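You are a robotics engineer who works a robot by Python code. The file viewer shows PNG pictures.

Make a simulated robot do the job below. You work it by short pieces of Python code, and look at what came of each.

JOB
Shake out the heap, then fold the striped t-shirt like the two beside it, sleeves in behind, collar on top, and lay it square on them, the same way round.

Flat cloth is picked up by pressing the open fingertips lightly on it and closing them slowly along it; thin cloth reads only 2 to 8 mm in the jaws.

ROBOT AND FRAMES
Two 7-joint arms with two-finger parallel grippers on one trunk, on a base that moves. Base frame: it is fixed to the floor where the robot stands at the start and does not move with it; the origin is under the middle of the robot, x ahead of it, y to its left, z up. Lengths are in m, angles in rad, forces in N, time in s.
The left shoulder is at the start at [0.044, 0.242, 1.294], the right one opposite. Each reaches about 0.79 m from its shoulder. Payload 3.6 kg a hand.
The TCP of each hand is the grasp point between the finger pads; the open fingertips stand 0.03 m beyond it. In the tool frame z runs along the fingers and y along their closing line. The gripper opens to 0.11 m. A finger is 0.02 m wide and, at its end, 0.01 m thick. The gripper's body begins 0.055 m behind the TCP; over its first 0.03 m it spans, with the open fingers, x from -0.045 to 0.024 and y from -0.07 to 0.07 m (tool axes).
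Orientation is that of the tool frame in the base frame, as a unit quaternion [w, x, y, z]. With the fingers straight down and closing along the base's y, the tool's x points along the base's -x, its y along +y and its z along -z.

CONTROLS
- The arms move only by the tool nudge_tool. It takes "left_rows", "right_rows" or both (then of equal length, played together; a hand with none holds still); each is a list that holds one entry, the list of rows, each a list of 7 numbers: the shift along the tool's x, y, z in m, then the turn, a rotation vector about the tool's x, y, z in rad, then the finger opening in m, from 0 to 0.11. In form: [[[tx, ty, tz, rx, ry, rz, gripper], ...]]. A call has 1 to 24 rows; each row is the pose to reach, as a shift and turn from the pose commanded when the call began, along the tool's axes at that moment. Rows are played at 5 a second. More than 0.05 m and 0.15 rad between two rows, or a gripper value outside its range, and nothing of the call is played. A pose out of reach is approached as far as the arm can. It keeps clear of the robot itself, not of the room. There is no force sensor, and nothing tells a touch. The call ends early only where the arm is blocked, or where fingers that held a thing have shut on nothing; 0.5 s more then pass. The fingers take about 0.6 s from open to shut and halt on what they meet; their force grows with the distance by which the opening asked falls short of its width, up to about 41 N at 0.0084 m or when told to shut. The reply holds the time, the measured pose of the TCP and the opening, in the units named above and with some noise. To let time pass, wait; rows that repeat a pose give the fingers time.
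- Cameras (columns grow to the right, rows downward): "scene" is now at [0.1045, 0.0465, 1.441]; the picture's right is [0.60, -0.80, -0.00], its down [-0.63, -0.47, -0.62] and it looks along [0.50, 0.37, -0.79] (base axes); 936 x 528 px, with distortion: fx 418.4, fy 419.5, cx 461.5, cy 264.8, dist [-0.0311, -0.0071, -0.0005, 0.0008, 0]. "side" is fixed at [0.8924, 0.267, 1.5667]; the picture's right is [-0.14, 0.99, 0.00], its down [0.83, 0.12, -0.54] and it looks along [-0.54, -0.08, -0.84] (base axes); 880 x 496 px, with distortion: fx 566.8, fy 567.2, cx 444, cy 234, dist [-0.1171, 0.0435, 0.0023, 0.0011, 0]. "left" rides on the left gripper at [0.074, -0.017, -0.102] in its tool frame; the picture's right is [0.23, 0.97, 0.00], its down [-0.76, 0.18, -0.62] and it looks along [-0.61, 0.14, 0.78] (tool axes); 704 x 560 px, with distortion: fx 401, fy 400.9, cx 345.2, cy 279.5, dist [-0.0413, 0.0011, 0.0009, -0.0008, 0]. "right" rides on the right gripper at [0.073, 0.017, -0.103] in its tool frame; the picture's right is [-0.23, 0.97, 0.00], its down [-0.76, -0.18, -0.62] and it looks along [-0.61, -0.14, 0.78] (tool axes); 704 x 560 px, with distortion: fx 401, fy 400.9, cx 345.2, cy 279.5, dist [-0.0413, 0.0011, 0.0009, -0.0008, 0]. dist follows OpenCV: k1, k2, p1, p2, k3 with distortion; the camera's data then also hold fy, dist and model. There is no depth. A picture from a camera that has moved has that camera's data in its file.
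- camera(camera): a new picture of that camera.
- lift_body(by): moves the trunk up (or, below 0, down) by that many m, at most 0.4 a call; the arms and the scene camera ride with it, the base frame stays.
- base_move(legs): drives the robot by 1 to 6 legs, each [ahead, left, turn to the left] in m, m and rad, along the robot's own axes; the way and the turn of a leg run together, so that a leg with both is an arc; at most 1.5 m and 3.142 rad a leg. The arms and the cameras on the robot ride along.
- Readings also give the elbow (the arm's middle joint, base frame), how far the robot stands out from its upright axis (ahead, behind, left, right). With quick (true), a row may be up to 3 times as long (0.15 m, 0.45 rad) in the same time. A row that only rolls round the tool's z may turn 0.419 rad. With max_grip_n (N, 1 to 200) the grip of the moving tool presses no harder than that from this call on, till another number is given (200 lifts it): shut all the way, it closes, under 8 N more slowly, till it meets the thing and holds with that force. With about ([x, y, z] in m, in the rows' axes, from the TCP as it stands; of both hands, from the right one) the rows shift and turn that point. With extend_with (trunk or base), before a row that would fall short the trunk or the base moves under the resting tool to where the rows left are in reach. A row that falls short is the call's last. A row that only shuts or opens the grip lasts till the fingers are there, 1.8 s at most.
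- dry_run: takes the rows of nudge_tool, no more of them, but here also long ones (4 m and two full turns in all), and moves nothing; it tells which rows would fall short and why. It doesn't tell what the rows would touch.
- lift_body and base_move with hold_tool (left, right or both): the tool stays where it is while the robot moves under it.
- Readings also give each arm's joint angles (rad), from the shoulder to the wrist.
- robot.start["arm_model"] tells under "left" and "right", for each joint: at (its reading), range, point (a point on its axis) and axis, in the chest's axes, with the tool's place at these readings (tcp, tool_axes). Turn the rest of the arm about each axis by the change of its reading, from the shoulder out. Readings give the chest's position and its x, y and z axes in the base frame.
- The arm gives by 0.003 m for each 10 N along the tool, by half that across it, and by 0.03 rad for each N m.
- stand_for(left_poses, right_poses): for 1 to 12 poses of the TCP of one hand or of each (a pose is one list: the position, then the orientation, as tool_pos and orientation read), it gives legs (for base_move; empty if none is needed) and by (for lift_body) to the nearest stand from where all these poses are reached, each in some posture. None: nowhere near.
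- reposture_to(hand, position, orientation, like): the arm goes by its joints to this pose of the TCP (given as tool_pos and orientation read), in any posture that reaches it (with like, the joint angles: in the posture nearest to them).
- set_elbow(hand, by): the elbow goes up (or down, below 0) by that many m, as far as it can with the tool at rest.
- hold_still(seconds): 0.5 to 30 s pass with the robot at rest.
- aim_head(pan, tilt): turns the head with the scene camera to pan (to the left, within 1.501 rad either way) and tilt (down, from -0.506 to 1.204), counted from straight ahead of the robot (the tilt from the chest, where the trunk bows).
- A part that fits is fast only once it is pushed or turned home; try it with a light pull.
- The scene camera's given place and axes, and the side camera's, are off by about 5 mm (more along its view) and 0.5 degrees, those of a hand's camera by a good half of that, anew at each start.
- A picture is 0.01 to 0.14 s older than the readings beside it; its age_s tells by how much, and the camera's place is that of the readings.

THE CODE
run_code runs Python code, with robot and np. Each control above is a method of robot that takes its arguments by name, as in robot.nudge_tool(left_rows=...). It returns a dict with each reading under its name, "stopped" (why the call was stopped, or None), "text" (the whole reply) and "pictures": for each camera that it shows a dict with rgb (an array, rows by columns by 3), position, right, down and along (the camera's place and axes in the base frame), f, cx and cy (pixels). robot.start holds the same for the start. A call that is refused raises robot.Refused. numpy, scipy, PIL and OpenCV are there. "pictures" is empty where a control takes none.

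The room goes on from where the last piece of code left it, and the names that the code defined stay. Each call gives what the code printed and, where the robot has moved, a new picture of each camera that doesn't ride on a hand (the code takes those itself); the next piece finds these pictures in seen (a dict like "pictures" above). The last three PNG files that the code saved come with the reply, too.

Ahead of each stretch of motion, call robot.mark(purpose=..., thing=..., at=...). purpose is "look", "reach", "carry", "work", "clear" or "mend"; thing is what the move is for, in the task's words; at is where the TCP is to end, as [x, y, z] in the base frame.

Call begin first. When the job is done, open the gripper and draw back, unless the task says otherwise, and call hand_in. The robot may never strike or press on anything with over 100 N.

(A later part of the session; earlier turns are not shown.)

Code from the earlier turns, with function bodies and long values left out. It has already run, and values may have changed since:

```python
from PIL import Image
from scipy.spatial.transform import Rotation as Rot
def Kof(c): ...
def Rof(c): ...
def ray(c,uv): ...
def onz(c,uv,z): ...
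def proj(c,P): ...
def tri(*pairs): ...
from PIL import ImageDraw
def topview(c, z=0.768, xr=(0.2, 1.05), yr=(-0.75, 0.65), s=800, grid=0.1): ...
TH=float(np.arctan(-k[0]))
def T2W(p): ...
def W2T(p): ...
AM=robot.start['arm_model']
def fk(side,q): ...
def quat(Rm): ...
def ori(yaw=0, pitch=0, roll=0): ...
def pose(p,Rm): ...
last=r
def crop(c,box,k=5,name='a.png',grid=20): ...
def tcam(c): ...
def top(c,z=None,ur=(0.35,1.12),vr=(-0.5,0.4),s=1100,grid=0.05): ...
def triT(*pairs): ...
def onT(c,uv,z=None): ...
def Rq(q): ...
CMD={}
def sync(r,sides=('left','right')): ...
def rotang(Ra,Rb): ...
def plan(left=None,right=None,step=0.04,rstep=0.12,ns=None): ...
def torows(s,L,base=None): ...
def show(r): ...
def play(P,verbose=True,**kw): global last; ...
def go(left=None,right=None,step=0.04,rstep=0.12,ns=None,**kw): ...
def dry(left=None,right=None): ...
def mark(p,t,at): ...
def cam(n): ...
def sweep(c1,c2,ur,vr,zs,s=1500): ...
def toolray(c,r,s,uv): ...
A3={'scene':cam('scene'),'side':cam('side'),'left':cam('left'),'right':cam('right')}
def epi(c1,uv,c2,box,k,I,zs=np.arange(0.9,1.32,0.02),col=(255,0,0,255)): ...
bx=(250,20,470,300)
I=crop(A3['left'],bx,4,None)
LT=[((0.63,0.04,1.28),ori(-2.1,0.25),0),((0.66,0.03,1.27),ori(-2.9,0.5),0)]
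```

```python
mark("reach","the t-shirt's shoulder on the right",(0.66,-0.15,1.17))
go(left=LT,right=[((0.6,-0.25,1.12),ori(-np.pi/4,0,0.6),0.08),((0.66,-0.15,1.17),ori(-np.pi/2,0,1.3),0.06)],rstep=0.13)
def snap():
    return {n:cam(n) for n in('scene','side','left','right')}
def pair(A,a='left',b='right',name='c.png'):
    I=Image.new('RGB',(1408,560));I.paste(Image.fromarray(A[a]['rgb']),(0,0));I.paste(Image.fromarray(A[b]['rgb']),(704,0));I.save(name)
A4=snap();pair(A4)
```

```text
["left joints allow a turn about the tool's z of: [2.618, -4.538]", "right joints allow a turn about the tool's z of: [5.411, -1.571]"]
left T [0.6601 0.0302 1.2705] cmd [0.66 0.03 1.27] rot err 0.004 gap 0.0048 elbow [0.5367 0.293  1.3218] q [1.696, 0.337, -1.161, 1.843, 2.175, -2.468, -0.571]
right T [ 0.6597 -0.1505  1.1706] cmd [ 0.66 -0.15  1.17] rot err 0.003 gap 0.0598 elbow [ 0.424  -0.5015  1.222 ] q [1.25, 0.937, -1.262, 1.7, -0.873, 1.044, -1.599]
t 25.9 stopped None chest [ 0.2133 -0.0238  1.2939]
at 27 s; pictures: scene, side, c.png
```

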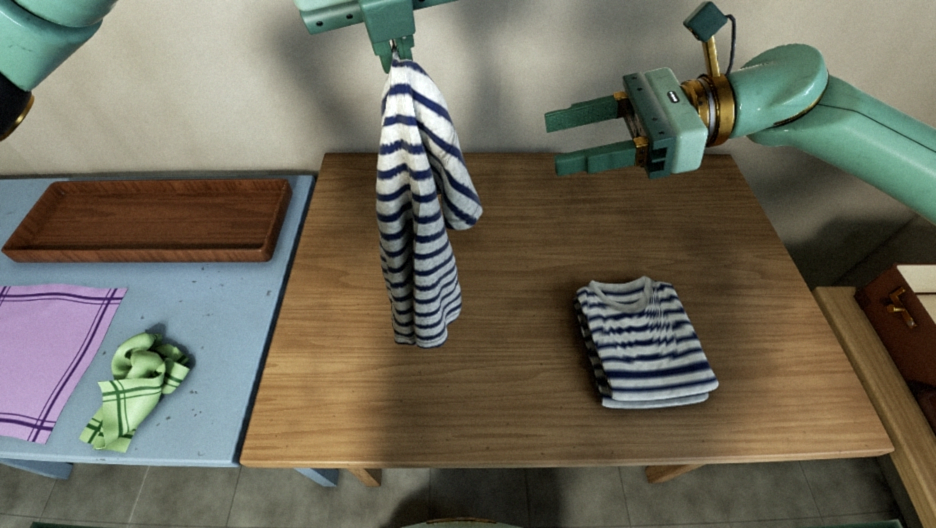

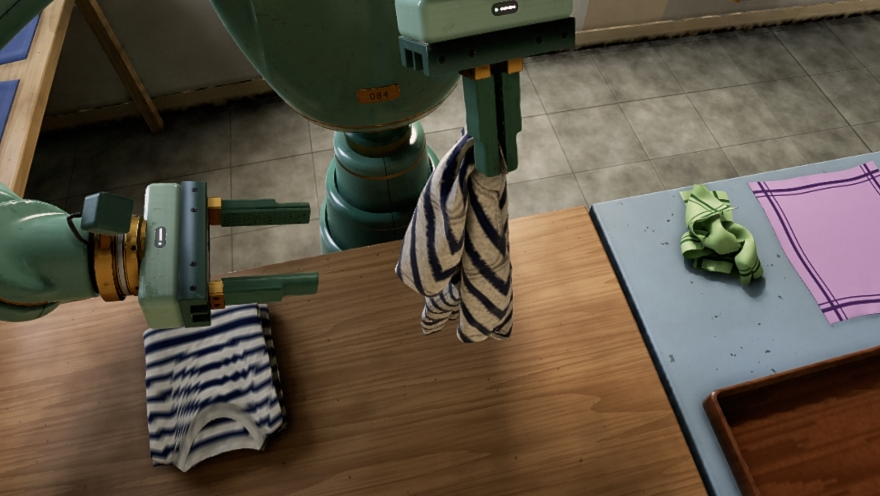

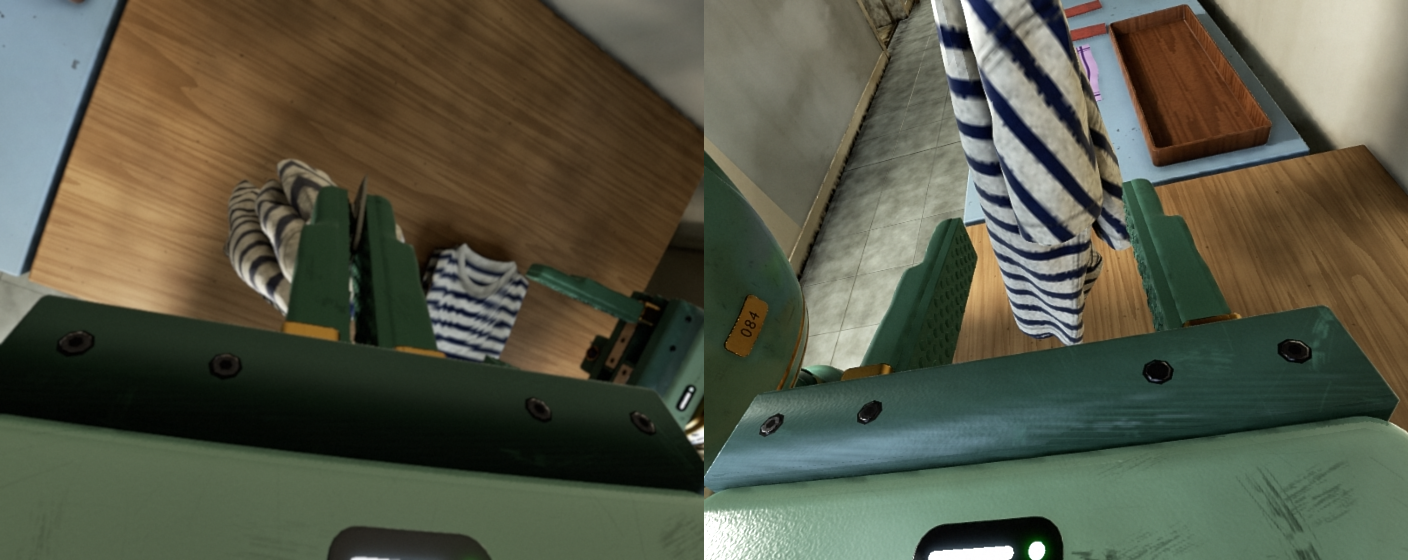

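```python
A4=snap()
crop(A4['scene'],(350,30,510,260),5,'a.png');crop(A4['side'],(380,110,540,360),5,'b.png');crop(A4['right'],(210,0,450,290),4,'c.png')
```

```text
at 27 s; pictures: a.png, b.png, c.png
```

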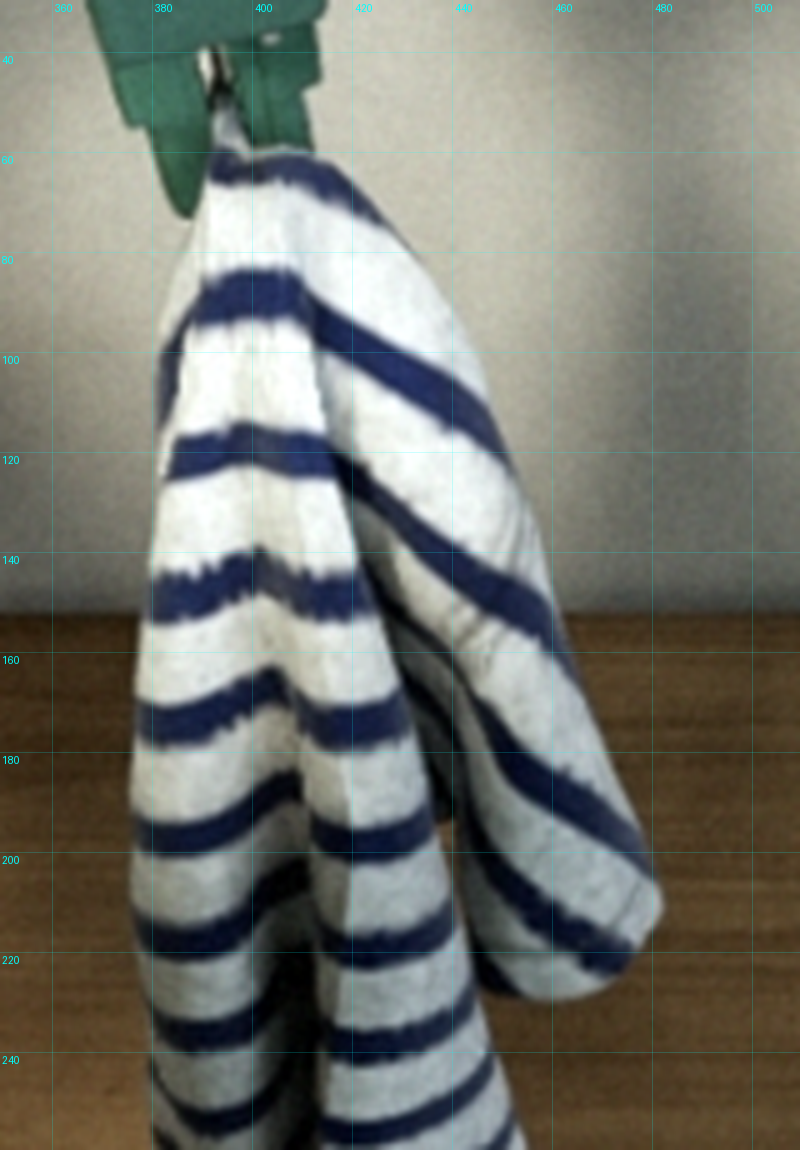

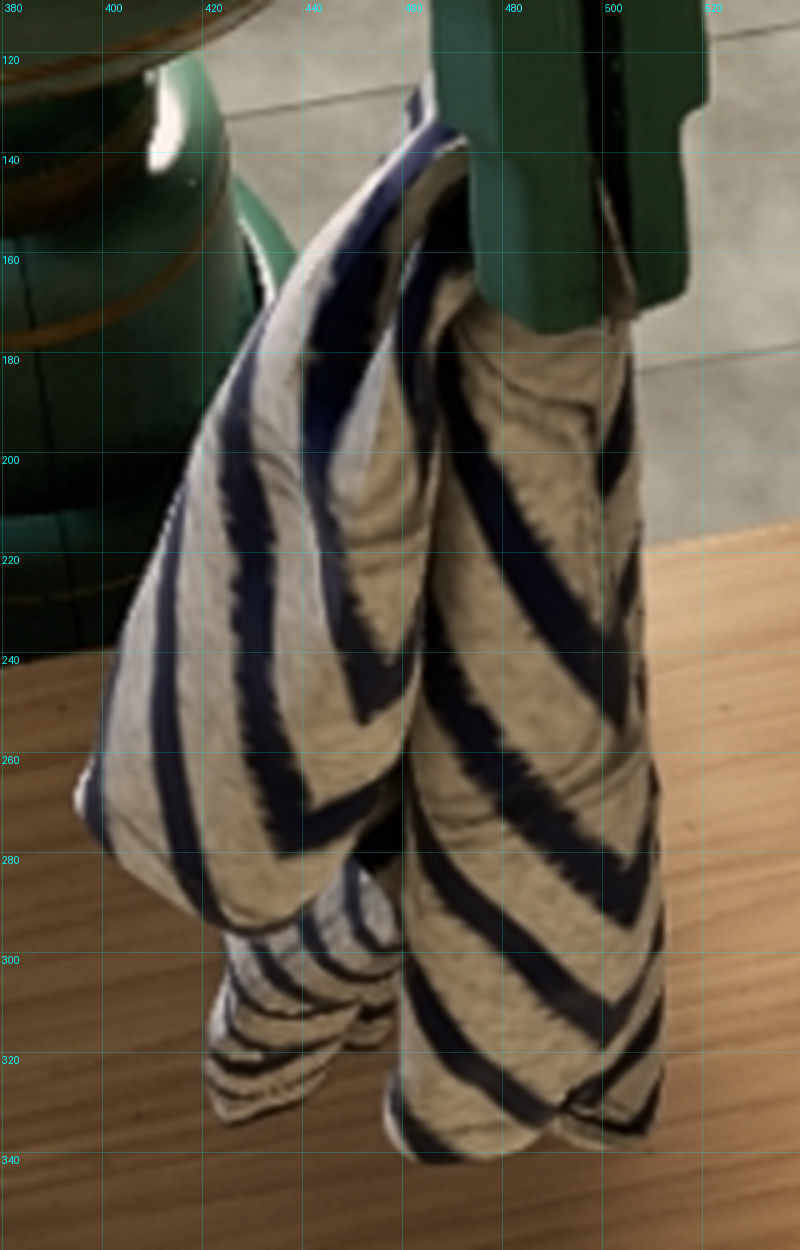

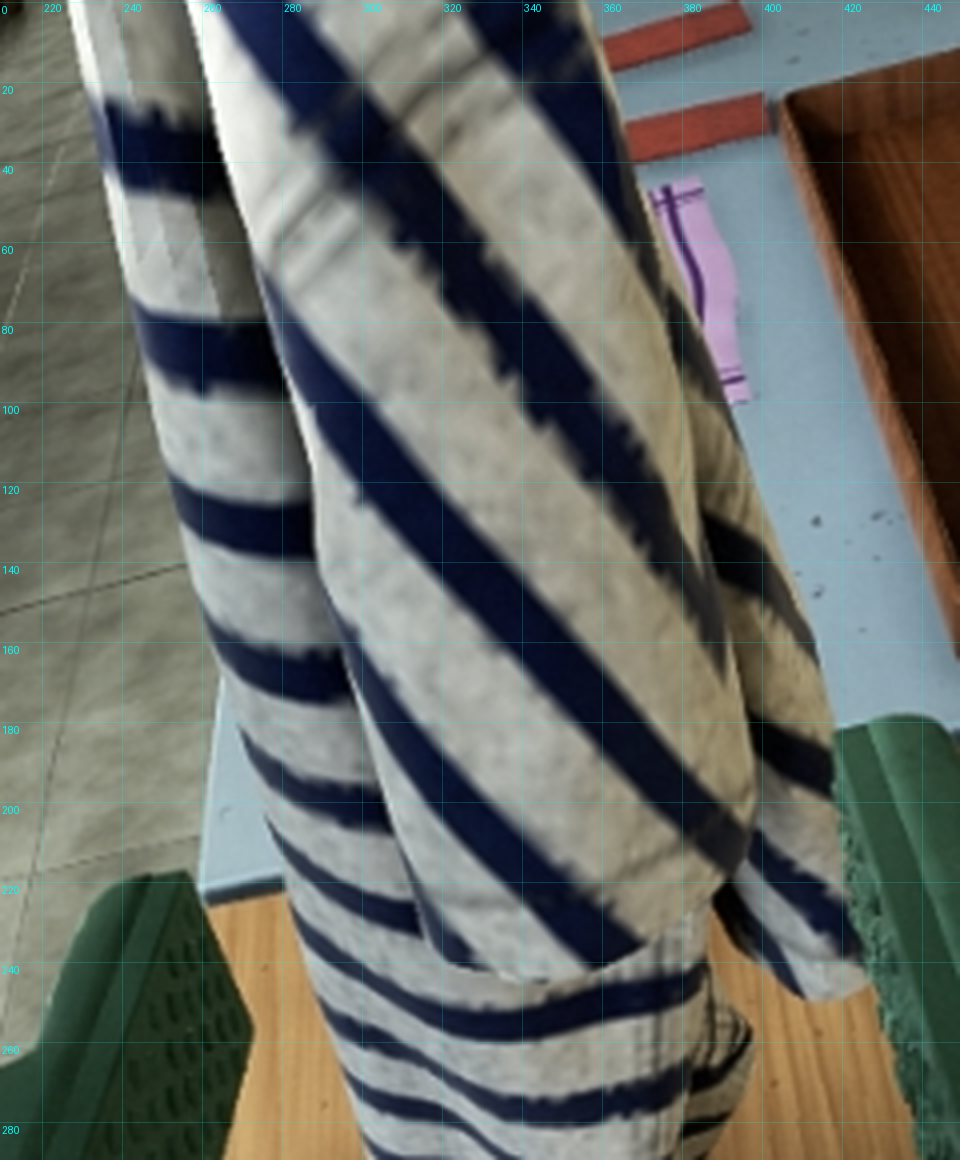

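```python
print('S2 chevron',triT((A4['right'],(391,168)),(A4['side'],(436,280))))
print('S3 hem',triT((A4['right'],(393,215)),(A4['side'],(422,293))))
print('S2 armhole',triT((A4['right'],(298,33)),(A4['side'],(427,198)),(A4['scene'],(441,144))))
print('S1 armhole',triT((A4['right'],(340,5)),(A4['side'],(442,212))))
print('S4 hem',triT((A4['right'],(362,238)),(A4['side'],(399,276)),(A4['scene'],(474,222))))
for z in (1.2,1.19,1.18): print(z,onT(A4['side'],[(457,217),(464,215),(420,195)],z))
def rotz(a): return Rot.from_rotvec([0,0,a]).as_matrix()
RL=rotz(-1.3)@CMD['left'][1]
dry(left=[((0.64,0.0,1.27),RL,0),None],right=[((0.62,-0.14,1.19),ori(-np.pi/2,0,1.3),0.04),((0.62,-0.02,1.19),ori(-np.pi/2,0,1.3),0.04)])
```

```text
S2 chevron (array([ 0.6807, -0.0183,  1.0957]), array([0.001, 0.001]))
S3 hem (array([ 0.6764, -0.0319,  1.0665]), array([0.001, 0.001]))
S2 armhole (array([ 0.6428, -0.0103,  1.1781]), array([0.008 , 0.0068, 0.0077]))
S1 armhole (array([ 0.6709, -0.0098,  1.1926]), array([0.0004, 0.0004]))
S4 hem (array([ 0.6476, -0.0441,  1.0552]), array([0.0071, 0.0061, 0.0055]))
1.2 [[ 0.6837 -0.0006  1.2   ]
 [ 0.683   0.0053  1.2   ]
 [ 0.6561 -0.0247  1.2   ]]
1.19 [[ 0.677   0.0012  1.19  ]
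 [ 0.6763  0.0072  1.19  ]
 [ 0.6487 -0.0236  1.19  ]]
1.18 [[ 0.6703  0.003   1.18  ]
 [ 0.6696  0.0092  1.18  ]
 [ 0.6412 -0.0225  1.18  ]]
every row is in reach
at 27 s; pictures: scene, side
```

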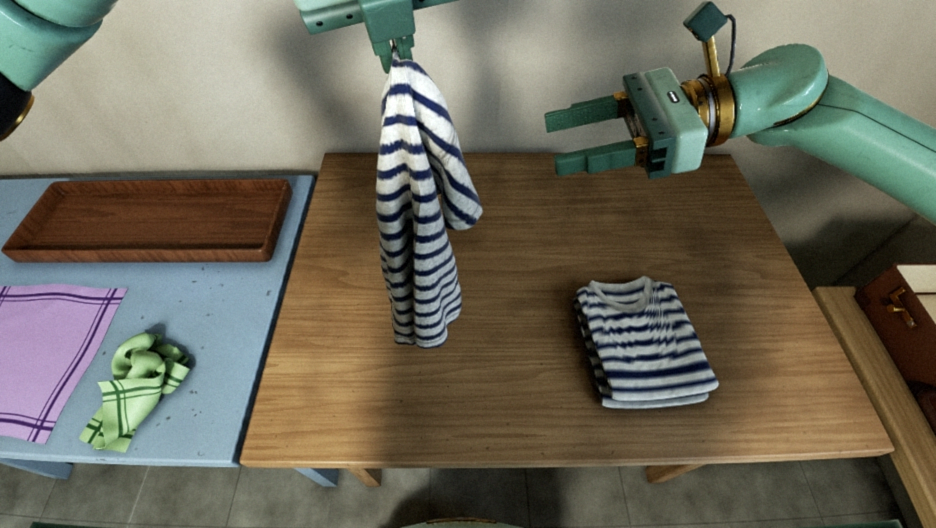

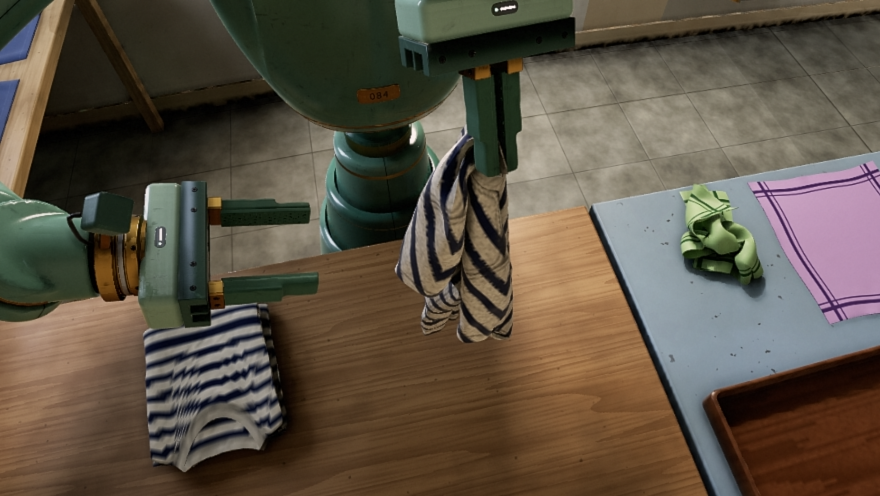

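```python
mark("reach","the t-shirt's shoulder on the right",(0.646,-0.11,1.195))
RR=ori(-np.pi/2,0,1.4)
go(left=[((0.67,0.02,1.27),RL,0)],right=[((0.646,-0.11,1.195),RR,0.045)],rstep=0.11)
A5=snap();A5=snap()
crop(A5['scene'],(340,20,540,260),4,'a.png');crop(A5['side'],(360,110,540,360),5,'b.png');crop(A5['right'],(190,0,520,330),3,'c.png')
```

```text
["left joints allow a turn about the tool's z of: [1.222, -6.109]", "right joints allow a turn about the tool's z of: [5.585, -1.571]"]
left T [0.6701 0.0202 1.2707] cmd [0.67 0.02 1.27] rot err 0.005 gap 0.0044 elbow [0.535  0.2807 1.2329] q [1.363, 0.267, -0.667, 1.658, 2.281, -2.428, -2.087]
right T [ 0.645  -0.1097  1.1957] cmd [ 0.646 -0.11   1.195] rot err 0.005 gap 0.0449 elbow [ 0.4325 -0.4932  1.2172] q [1.236, 0.894, -1.237, 1.792, -0.798, 0.895, -1.524]
t 30.0 stopped None chest [ 0.2129 -0.0236  1.2945]
at 31 s; pictures: scene, side, a.png, b.png, c.png
```

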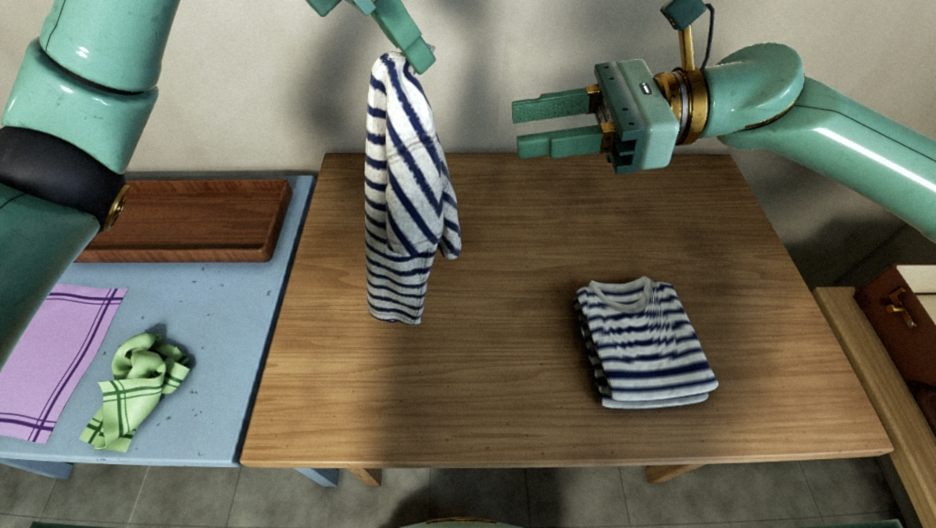

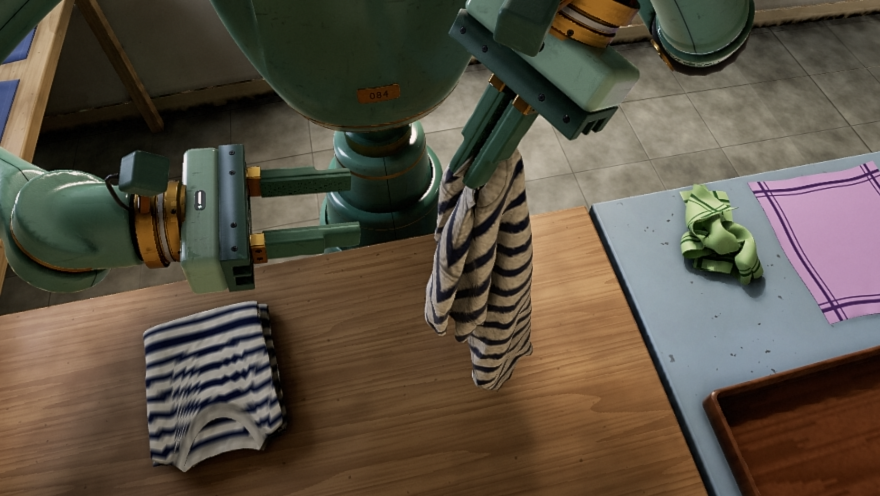

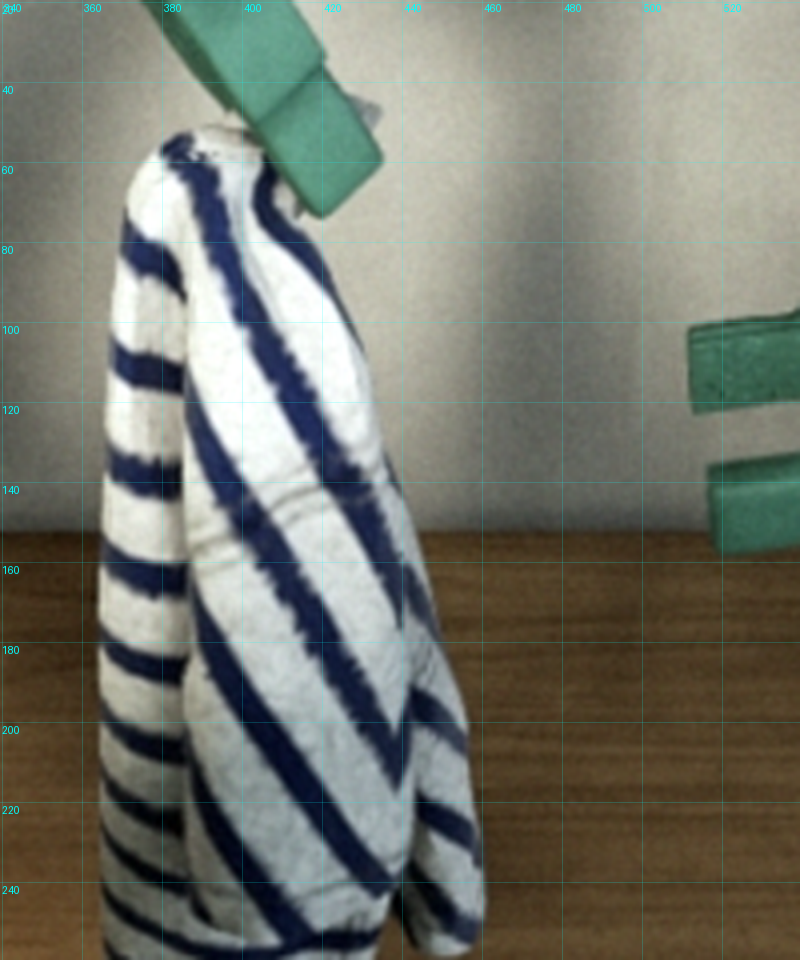

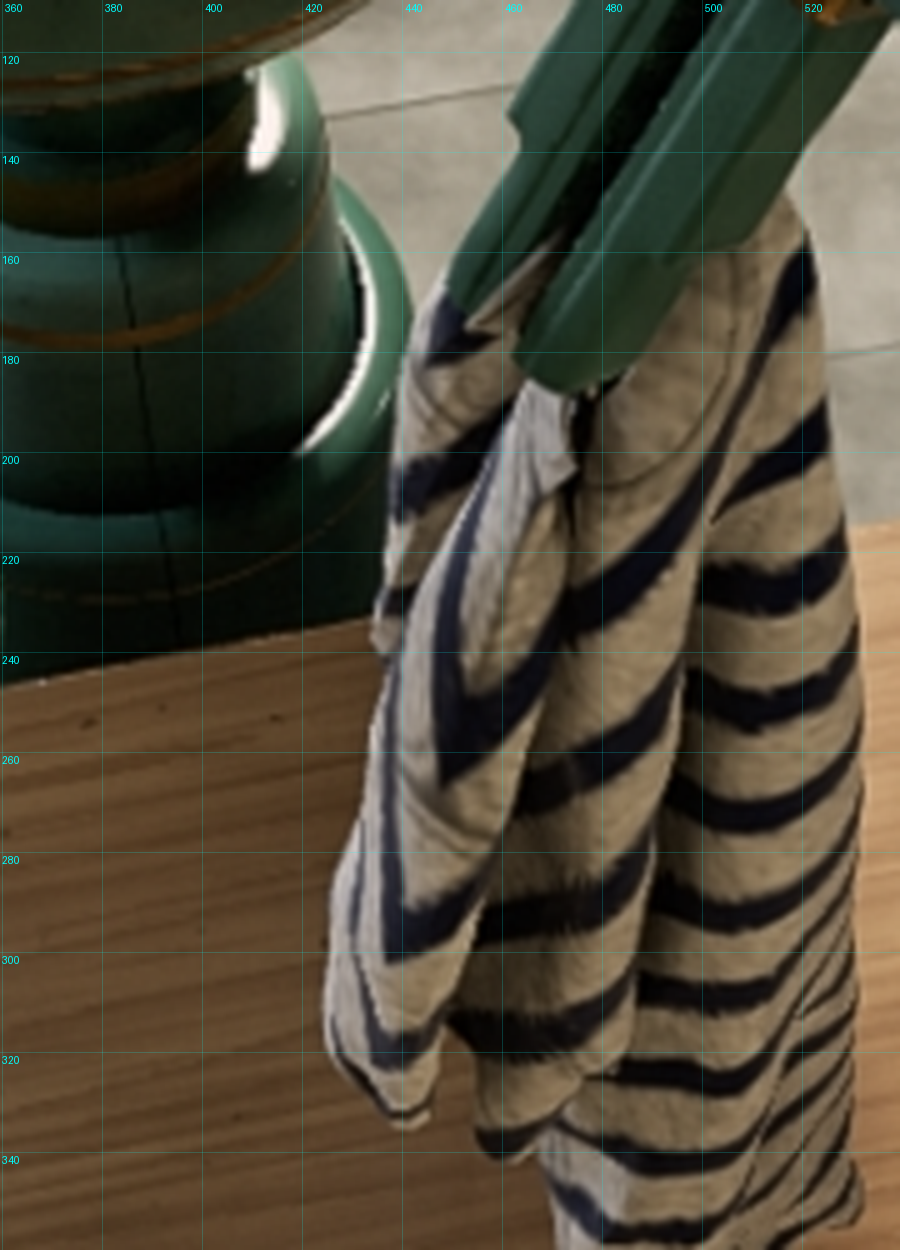

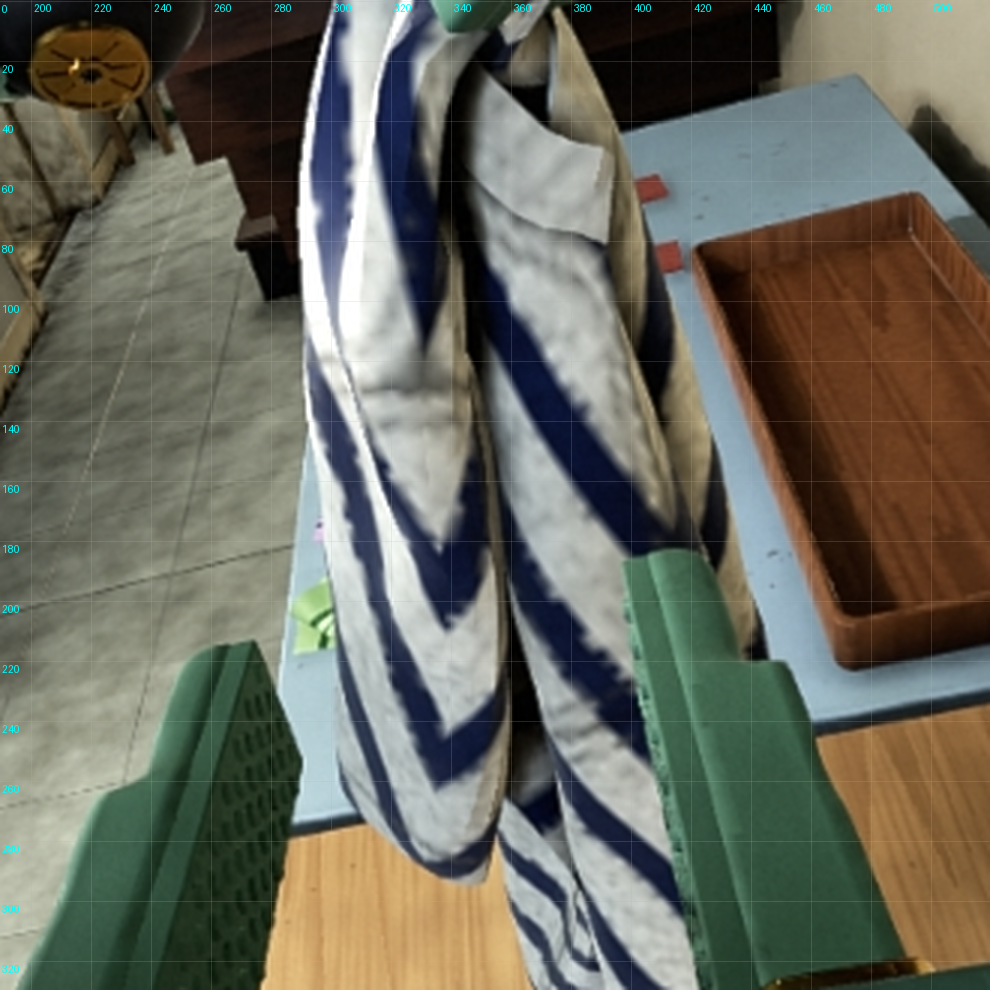

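```python
print('junction',triT((A5['right'],(331,131)),(A5['scene'],(434,134))))
print('chev1',triT((A5['right'],(338,209)),(A5['scene'],(440,177))))
print('chev2',triT((A5['right'],(336,262)),(A5['scene'],(438.5,217))))
print('chev0',triT((A5['right'],(331,115)),(A5['side'],(445,182))))
print('A junction',triT((A5['right'],(418,195)),(A5['side'],(446,270))))
print('A neck',triT((A5['right'],(392,80)),(A5['side'],(467,208))))
def onv(c,uv,v):
    d=W2T(ray(c,uv));o=W2T(c['position']);return o+d*((v-o[1])/d[:,1])[:,None]
for v in (0.0,0.01,0.02): print(v,onv(A5['right'],[(293,130),(331,131),(348,131),(356,131)],v))
```

```text
junction (array([ 0.6395, -0.0005,  1.1835]), array([0.0008, 0.0008]))
chev1 (array([ 0.6315, -0.0047,  1.1358]), array([0.001, 0.001]))
chev2 (array([ 0.6185, -0.0016,  1.0885]), array([0.0012, 0.0012]))
chev0 (array([ 0.6411, -0.0006,  1.1914]), array([0.0002, 0.0002]))
A junction (array([ 0.684 , -0.0077,  1.1304]), array([0.006, 0.006]))
A neck (array([0.6748, 0.0099, 1.1969]), array([0., 0.]))
0.0 [[0.6197 0.     1.1879]
 [0.6389 0.     1.1825]
 [0.6477 0.     1.1803]
 [0.6518 0.     1.1792]]
0.01 [[0.6176 0.01   1.1831]
 [0.6377 0.01   1.1773]
 [0.6469 0.01   1.175 ]
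 [0.6512 0.01   1.1739]]
0.02 [[0.6154 0.02   1.1782]
 [0.6365 0.02   1.1722]
 [0.6461 0.02   1.1698]
 [0.6506 0.02   1.1686]]
at 31 s; pictures: none, as the robot has not moved
```

```python
mark("reach","the t-shirt's shoulder on the right",(0.634,-0.012,1.187))
go(right=[((0.634,-0.055,1.193),RR,0.04),((0.634,-0.012,1.187),RR,0.04)],ns=[2,3])
A6=snap()
crop(A6['scene'],(340,20,540,260),4,'a.png');crop(A6['side'],(360,110,540,360),4,'b.png');crop(A6['right'],(190,0,520,330),3,'c.png')
```

```text
["right joints allow a turn about the tool's z of: [5.76, -1.92]"]
left T [0.67   0.0197 1.2703] cmd [0.67 0.02 1.27] rot err 0.006 gap 0.0044 elbow [0.5349 0.281  1.2321] q [1.365, 0.267, -0.668, 1.662, 2.281, -2.426, -2.082]
right T [ 0.6329 -0.0118  1.1873] cmd [ 0.634 -0.012  1.187] rot err 0.001 gap 0.0391 elbow [ 0.4764 -0.4424  1.2121] q [1.3, 0.684, -1.365, 1.826, -0.862, 0.6, -1.302]
t 32.9 stopped None chest [ 0.2131 -0.024   1.294 ]
at 34 s; pictures: scene, side, a.png, b.png, c.png
```

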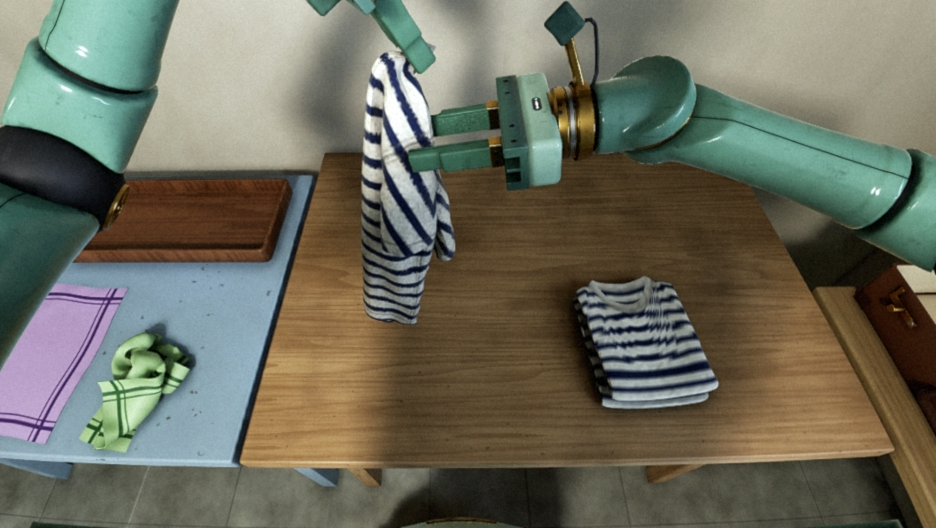

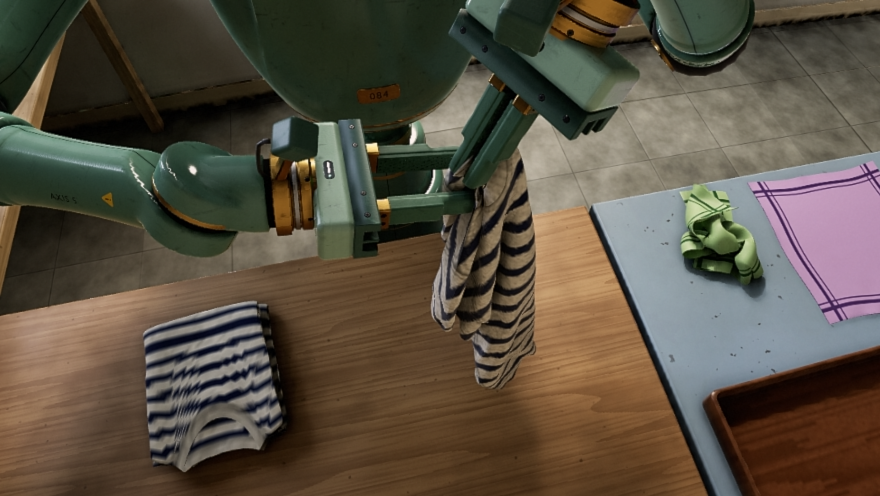

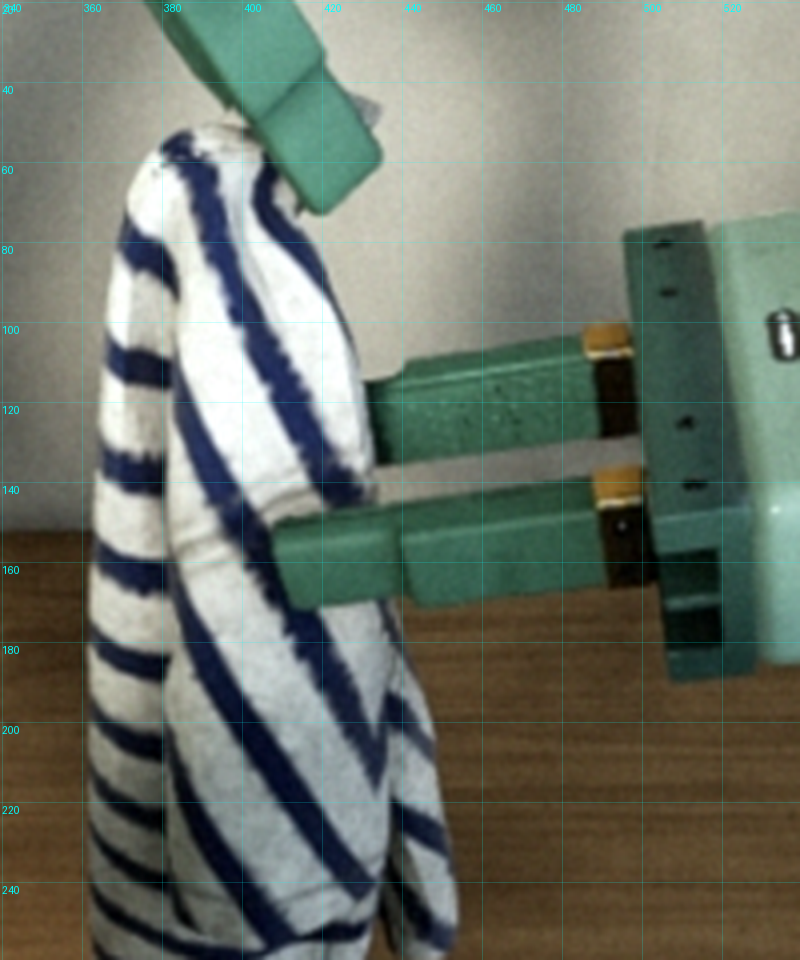

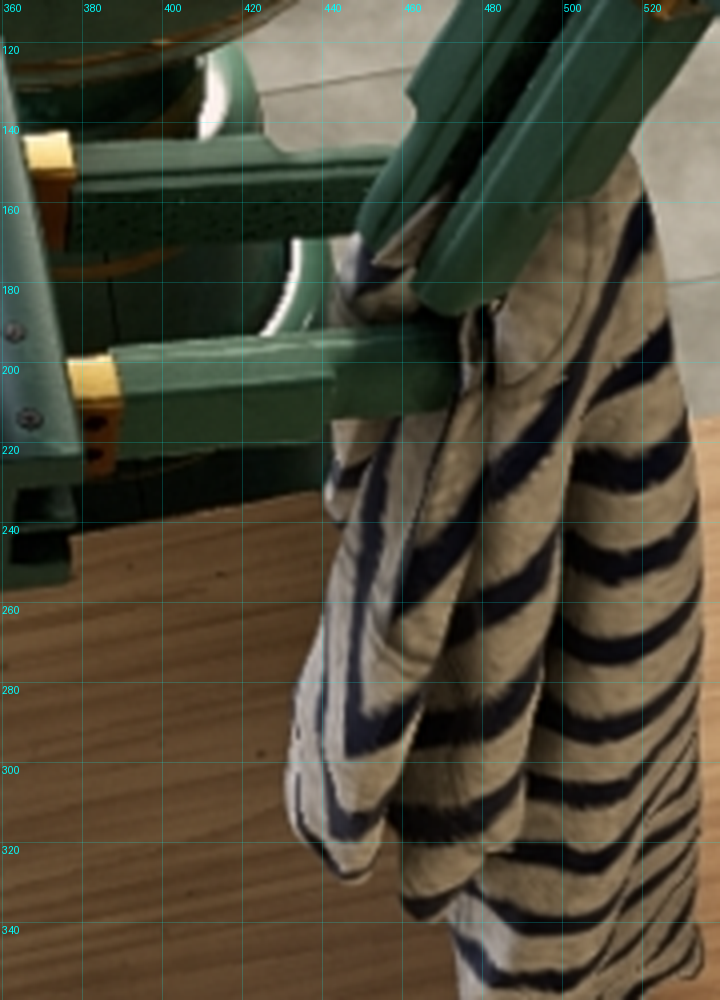

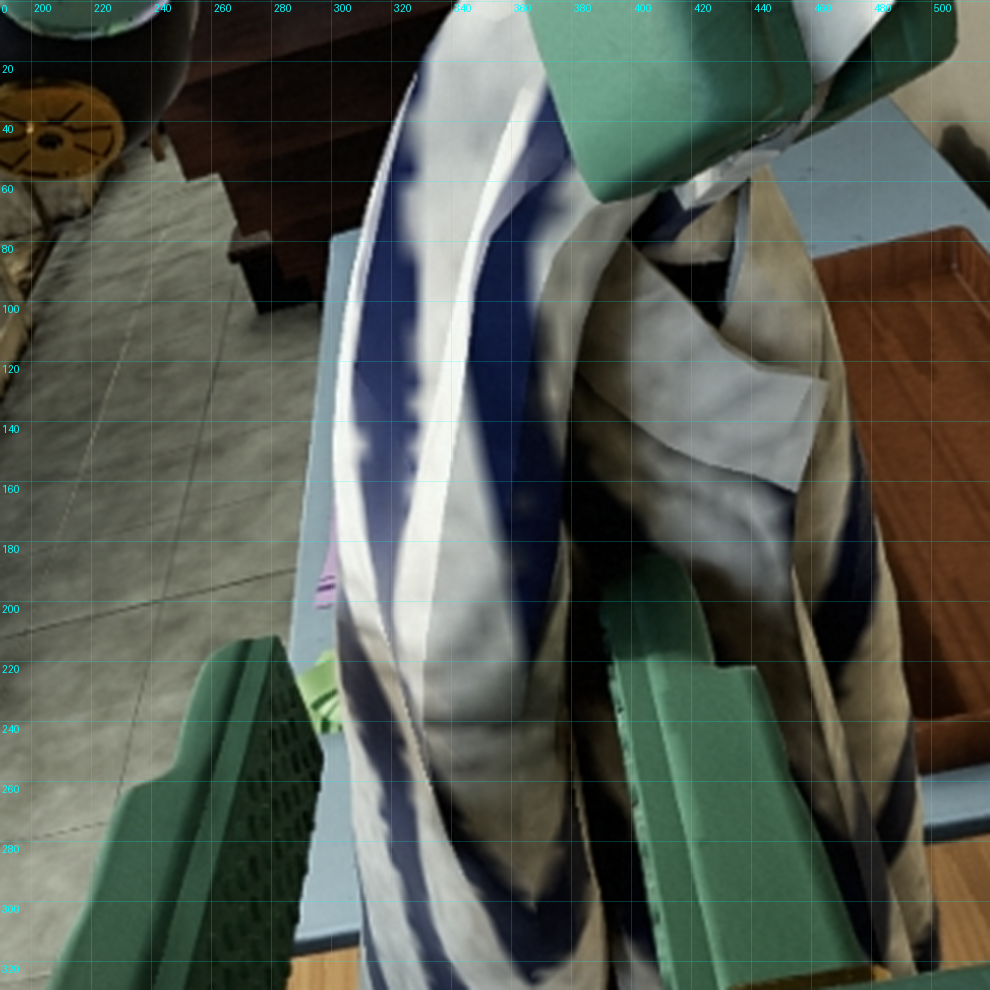

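```python
go(right=[(None,None,0.0)])
RLh=ori(np.pi/2,0,-1.4)
LW=[((0.67,0.08,1.29),RL,0.05),((0.65,0.2,1.2),ori(np.pi/2+0.2,0,-1.0),0.05),((0.64,0.2,1.1),RLh,0.05),((0.64,0.03,1.1),RLh,0.05),((0.64,0.16,1.27),ori(np.pi/2,0,-0.25),0),((0.88,0.16,1.22),ori(np.pi/2,0.8,-0.25),0),((0.68,0.16,1.02),ori(np.pi/2,0.5,-0.25),0),((0.47,0.16,0.825),ori(np.pi/2,0.2,-0.25),0)]
RW=[None,((0.64,-0.04,1.26),ori(-np.pi/2,0,0.8),0),((0.64,-0.05,1.31),ori(-np.pi/2,0,0.3),0),None,((0.64,-0.1,1.27),ori(-np.pi/2,0,0.25),0),((0.88,-0.1,1.22),ori(-np.pi/2,0.8,0.25),0),((0.68,-0.1,1.02),ori(-np.pi/2,0.5,0.25),0),((0.47,-0.1,0.825),ori(-np.pi/2,0.2,0.25),0)]
dry(left=LW,right=RW)
Image.fromarray(cam('right')['rgb']).save('a.png')
```

```text
["right joints allow a turn about the tool's z of: [5.76, -1.92]"]
left T [0.6702 0.02   1.2702] cmd [0.67 0.02 1.27] rot err 0.008 gap 0.0044 elbow [0.5349 0.281  1.2321] q [1.365, 0.267, -0.668, 1.662, 2.281, -2.426, -2.084]
right T [ 0.6328 -0.0119  1.1877] cmd [ 0.634 -0.012  1.187] rot err 0.003 gap 0.0024 elbow [ 0.4759 -0.4433  1.2131] q [1.302, 0.686, -1.365, 1.827, -0.862, 0.6, -1.299]
t 34.6 stopped None chest [ 0.2132 -0.0238  1.294 ]
left hand would fall short: row 4, 6, 7, 8 (row 4: the arm would meet the robot's body; short by 0.045 m and 0.0 rad; another posture of the arm reaches the last pose; with extend_with the robot looks for a place from which the rows are in reach)
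right hand would fall short: row 8 (row 8: joint 5 at its end (1 is at the shoulder); short by 0.084 m and 0.087 rad; another posture of the arm reaches the last pose; with extend_with the robot looks for a place from which the rows are in reach)
at 36 s; pictures: scene, side, a.png
```

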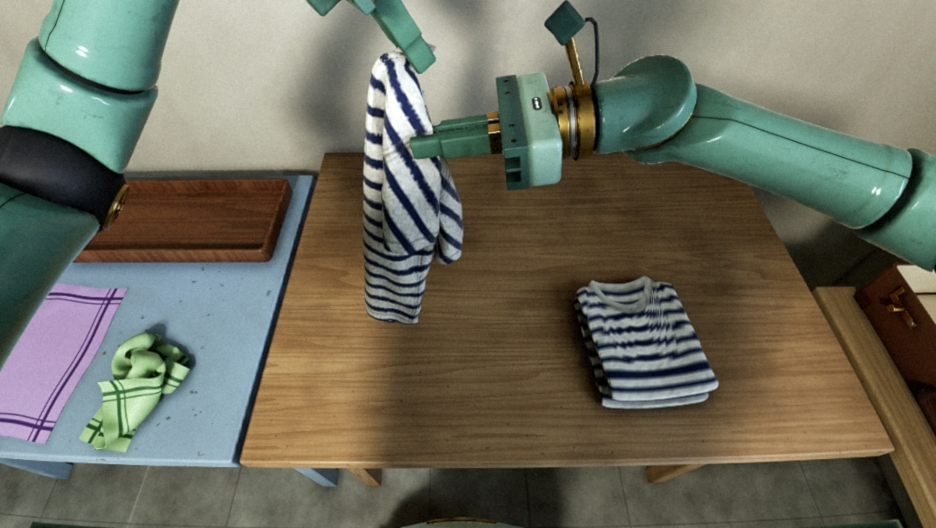

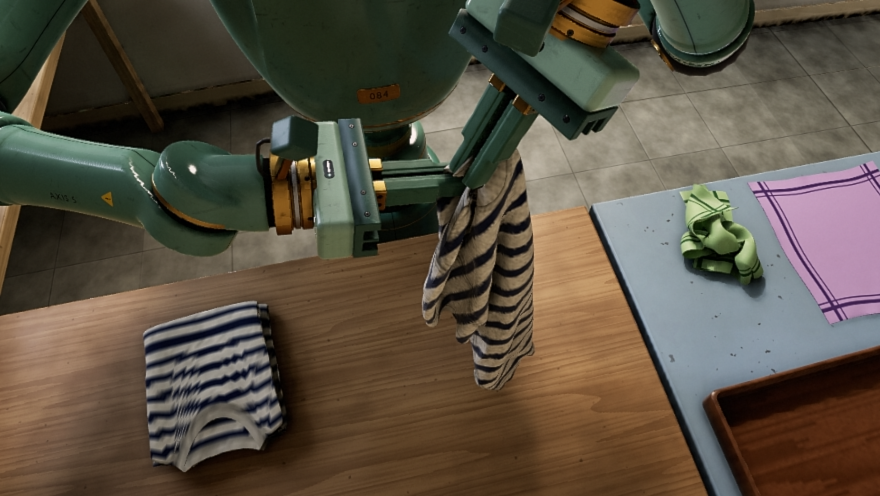

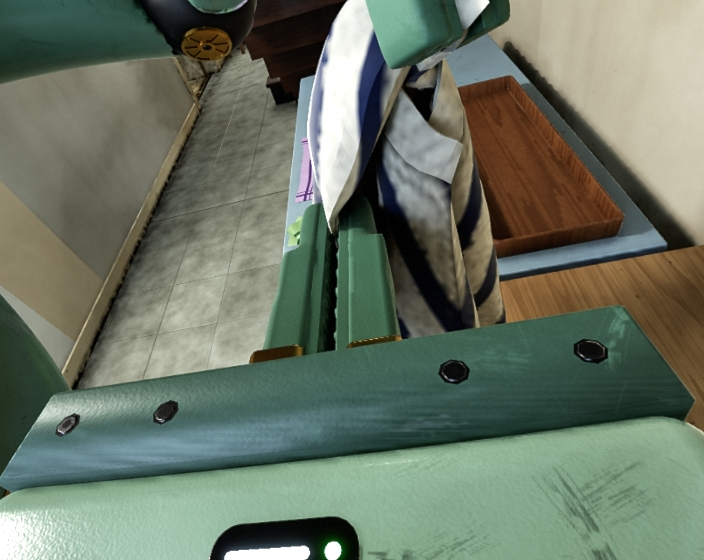

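```python
from scipy.optimize import least_squares
def chest(r=None):
    r=r or last
    return np.array(r['chest position']),np.array(r['chest axes']).T
def chest_at(u,v,h,dz=0):
    # table-frame stand; h = heading from square
    Rz=rotz(TH+h);p=T2W((u,v,0))+Rz@np.array([0.0236,-0.0018,1.2945+dz])
    return p,Rz@Rot.from_rotvec([0,0.0684,0]).as_matrix()
def ik(side,p,Rm,q0,ch=None,wq=0.003,elbow_z=None):
    cp,cR=ch or chest();pt=cR.T@(T2W(p)-cp);Rt=cR.T@Rm
    rg=np.array(AM[side]['range']);q0=np.clip(np.array(q0,float),rg[:,0]+1e-3,rg[:,1]-1e-3)
    def f(q):
        a,b,pts=fk(side,q);e=[a-pt,0.3*Rot.from_matrix(b@Rt.T).as_rotvec(),wq*(q-q0)]
        if elbow_z is not None: e.append([0.3*((cp+cR@pts[3])[2]-elbow_z)])
        return np.concatenate(e)
    s=least_squares(f,q0,bounds=(rg[:,0],rg[:,1]),max_nfev=60)
    a,b,pts=fk(side,s.x)
    return s.x,np.linalg.norm(s.fun[:6]),W2T(cp+pts@cR.T)
np.set_printoptions(precision=3,suppress=True,linewidth=160)
for s,WW in(('left',LW),('right',RW)):
    q=last[s+'_joint angles']
    for w in WW:
        if w is None: continue
        q,e,pts=ik(s,w[0],w[1],q);print(s,w[0],q,'err %.3f'%e,'elbow',pts[3])
print()
for ez in (1.05,1.1,1.15,1.2,1.25):
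    q,e,pts=ik('right',(0.47,-0.1,0.825),ori(-np.pi/2,0.2,0.25),[0.6,0.7,-1.0,1.6,-1.5,1.5,-0.5],elbow_z=ez);print(ez,q,'%.3f'%e,pts[3])
```

```text
left (0.67, 0.08, 1.29) [ 1.407  0.425 -0.647  1.674  2.442 -2.458 -2.116] err 0.000 elbow [0.524 0.328 1.248]
left (0.65, 0.2, 1.2) [ 0.788  0.456  0.041  1.703  2.681 -2.585 -2.679] err 0.000 elbow [0.441 0.355 1.102]
left (0.64, 0.2, 1.1) [ 0.533  0.133  0.415  1.558  2.815 -2.84  -3.002] err 0.000 elbow [0.396 0.27  1.03 ]
left (0.64, 0.03, 1.1) [ 0.523 -0.373  0.384  1.737  2.354 -2.862 -3.002] err 0.008 elbow [0.387 0.113 1.04 ]
left (0.64, 0.16, 1.27) [ 1.496  0.641 -0.819  1.717  2.862 -2.735 -2.429] err 0.000 elbow [0.498 0.385 1.275]
left (0.88, 0.16, 1.22) [ 2.279  0.351 -2.566  1.459  1.411 -0.41  -3.002] err 0.033 elbow [0.489 0.308 1.451]
left (0.68, 0.16, 1.02) [ 2.048  0.644 -2.505  2.007  1.008 -0.637 -2.675] err 0.000 elbow [0.483 0.389 1.375]
left (0.47, 0.16, 0.825) [ 1.371  0.736 -2.447  2.102  0.504 -0.841 -2.38 ] err 0.000 elbow [0.465 0.412 1.207]
right (0.64, -0.04, 1.26) [ 1.941  0.612 -1.654  1.747 -1.195  1.065 -0.865] err 0.000 elbow [ 0.49  -0.423  1.371]
right (0.64, -0.05, 1.31) [ 2.275  0.341 -1.836  1.484 -1.304  1.597 -0.997] err 0.000 elbow [ 0.479 -0.346  1.467]
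right (0.64, -0.1, 1.27) [ 2.256  0.467 -1.904  1.624 -1.359  1.557 -1.006] err 0.000 elbow [ 0.473 -0.384  1.453]
right (0.88, -0.1, 1.22) [ 1.971  0.255 -1.986  1.17  -1.989  0.893 -0.588] err 0.000 elbow [ 0.526 -0.321  1.382]
right (0.68, -0.1, 1.02) [ 1.74   0.489 -2.062  1.908 -2.512  1.036 -0.049] err 0.000 elbow [ 0.518 -0.392  1.308]
right (0.47, -0.1, 0.825) [ 1.335  0.381 -2.313  1.985 -2.862  0.985  0.315] err 0.015 elbow [ 0.508 -0.364  1.185]

1.05 [ 0.964  0.585 -1.847  1.959 -2.862  1.18  -0.225] 0.024 [ 0.44  -0.416  1.114]
1.1 [ 1.09   0.539 -2.005  1.971 -2.862  1.126 -0.061] 0.019 [ 0.463 -0.405  1.135]
1.15 [ 1.231  0.462 -2.182  1.98  -2.862  1.051  0.144] 0.016 [ 0.49  -0.385  1.162]
1.2 [ 1.371  0.348 -2.358  1.986 -2.862  0.96   0.38 ] 0.015 [ 0.514 -0.355  1.193]
1.25 [ 1.482  0.224 -2.497  1.987 -2.862  0.873  0.6  ] 0.018 [ 0.531 -0.32   1.221]
at 36 s; pictures: none, as the robot has not moved
```

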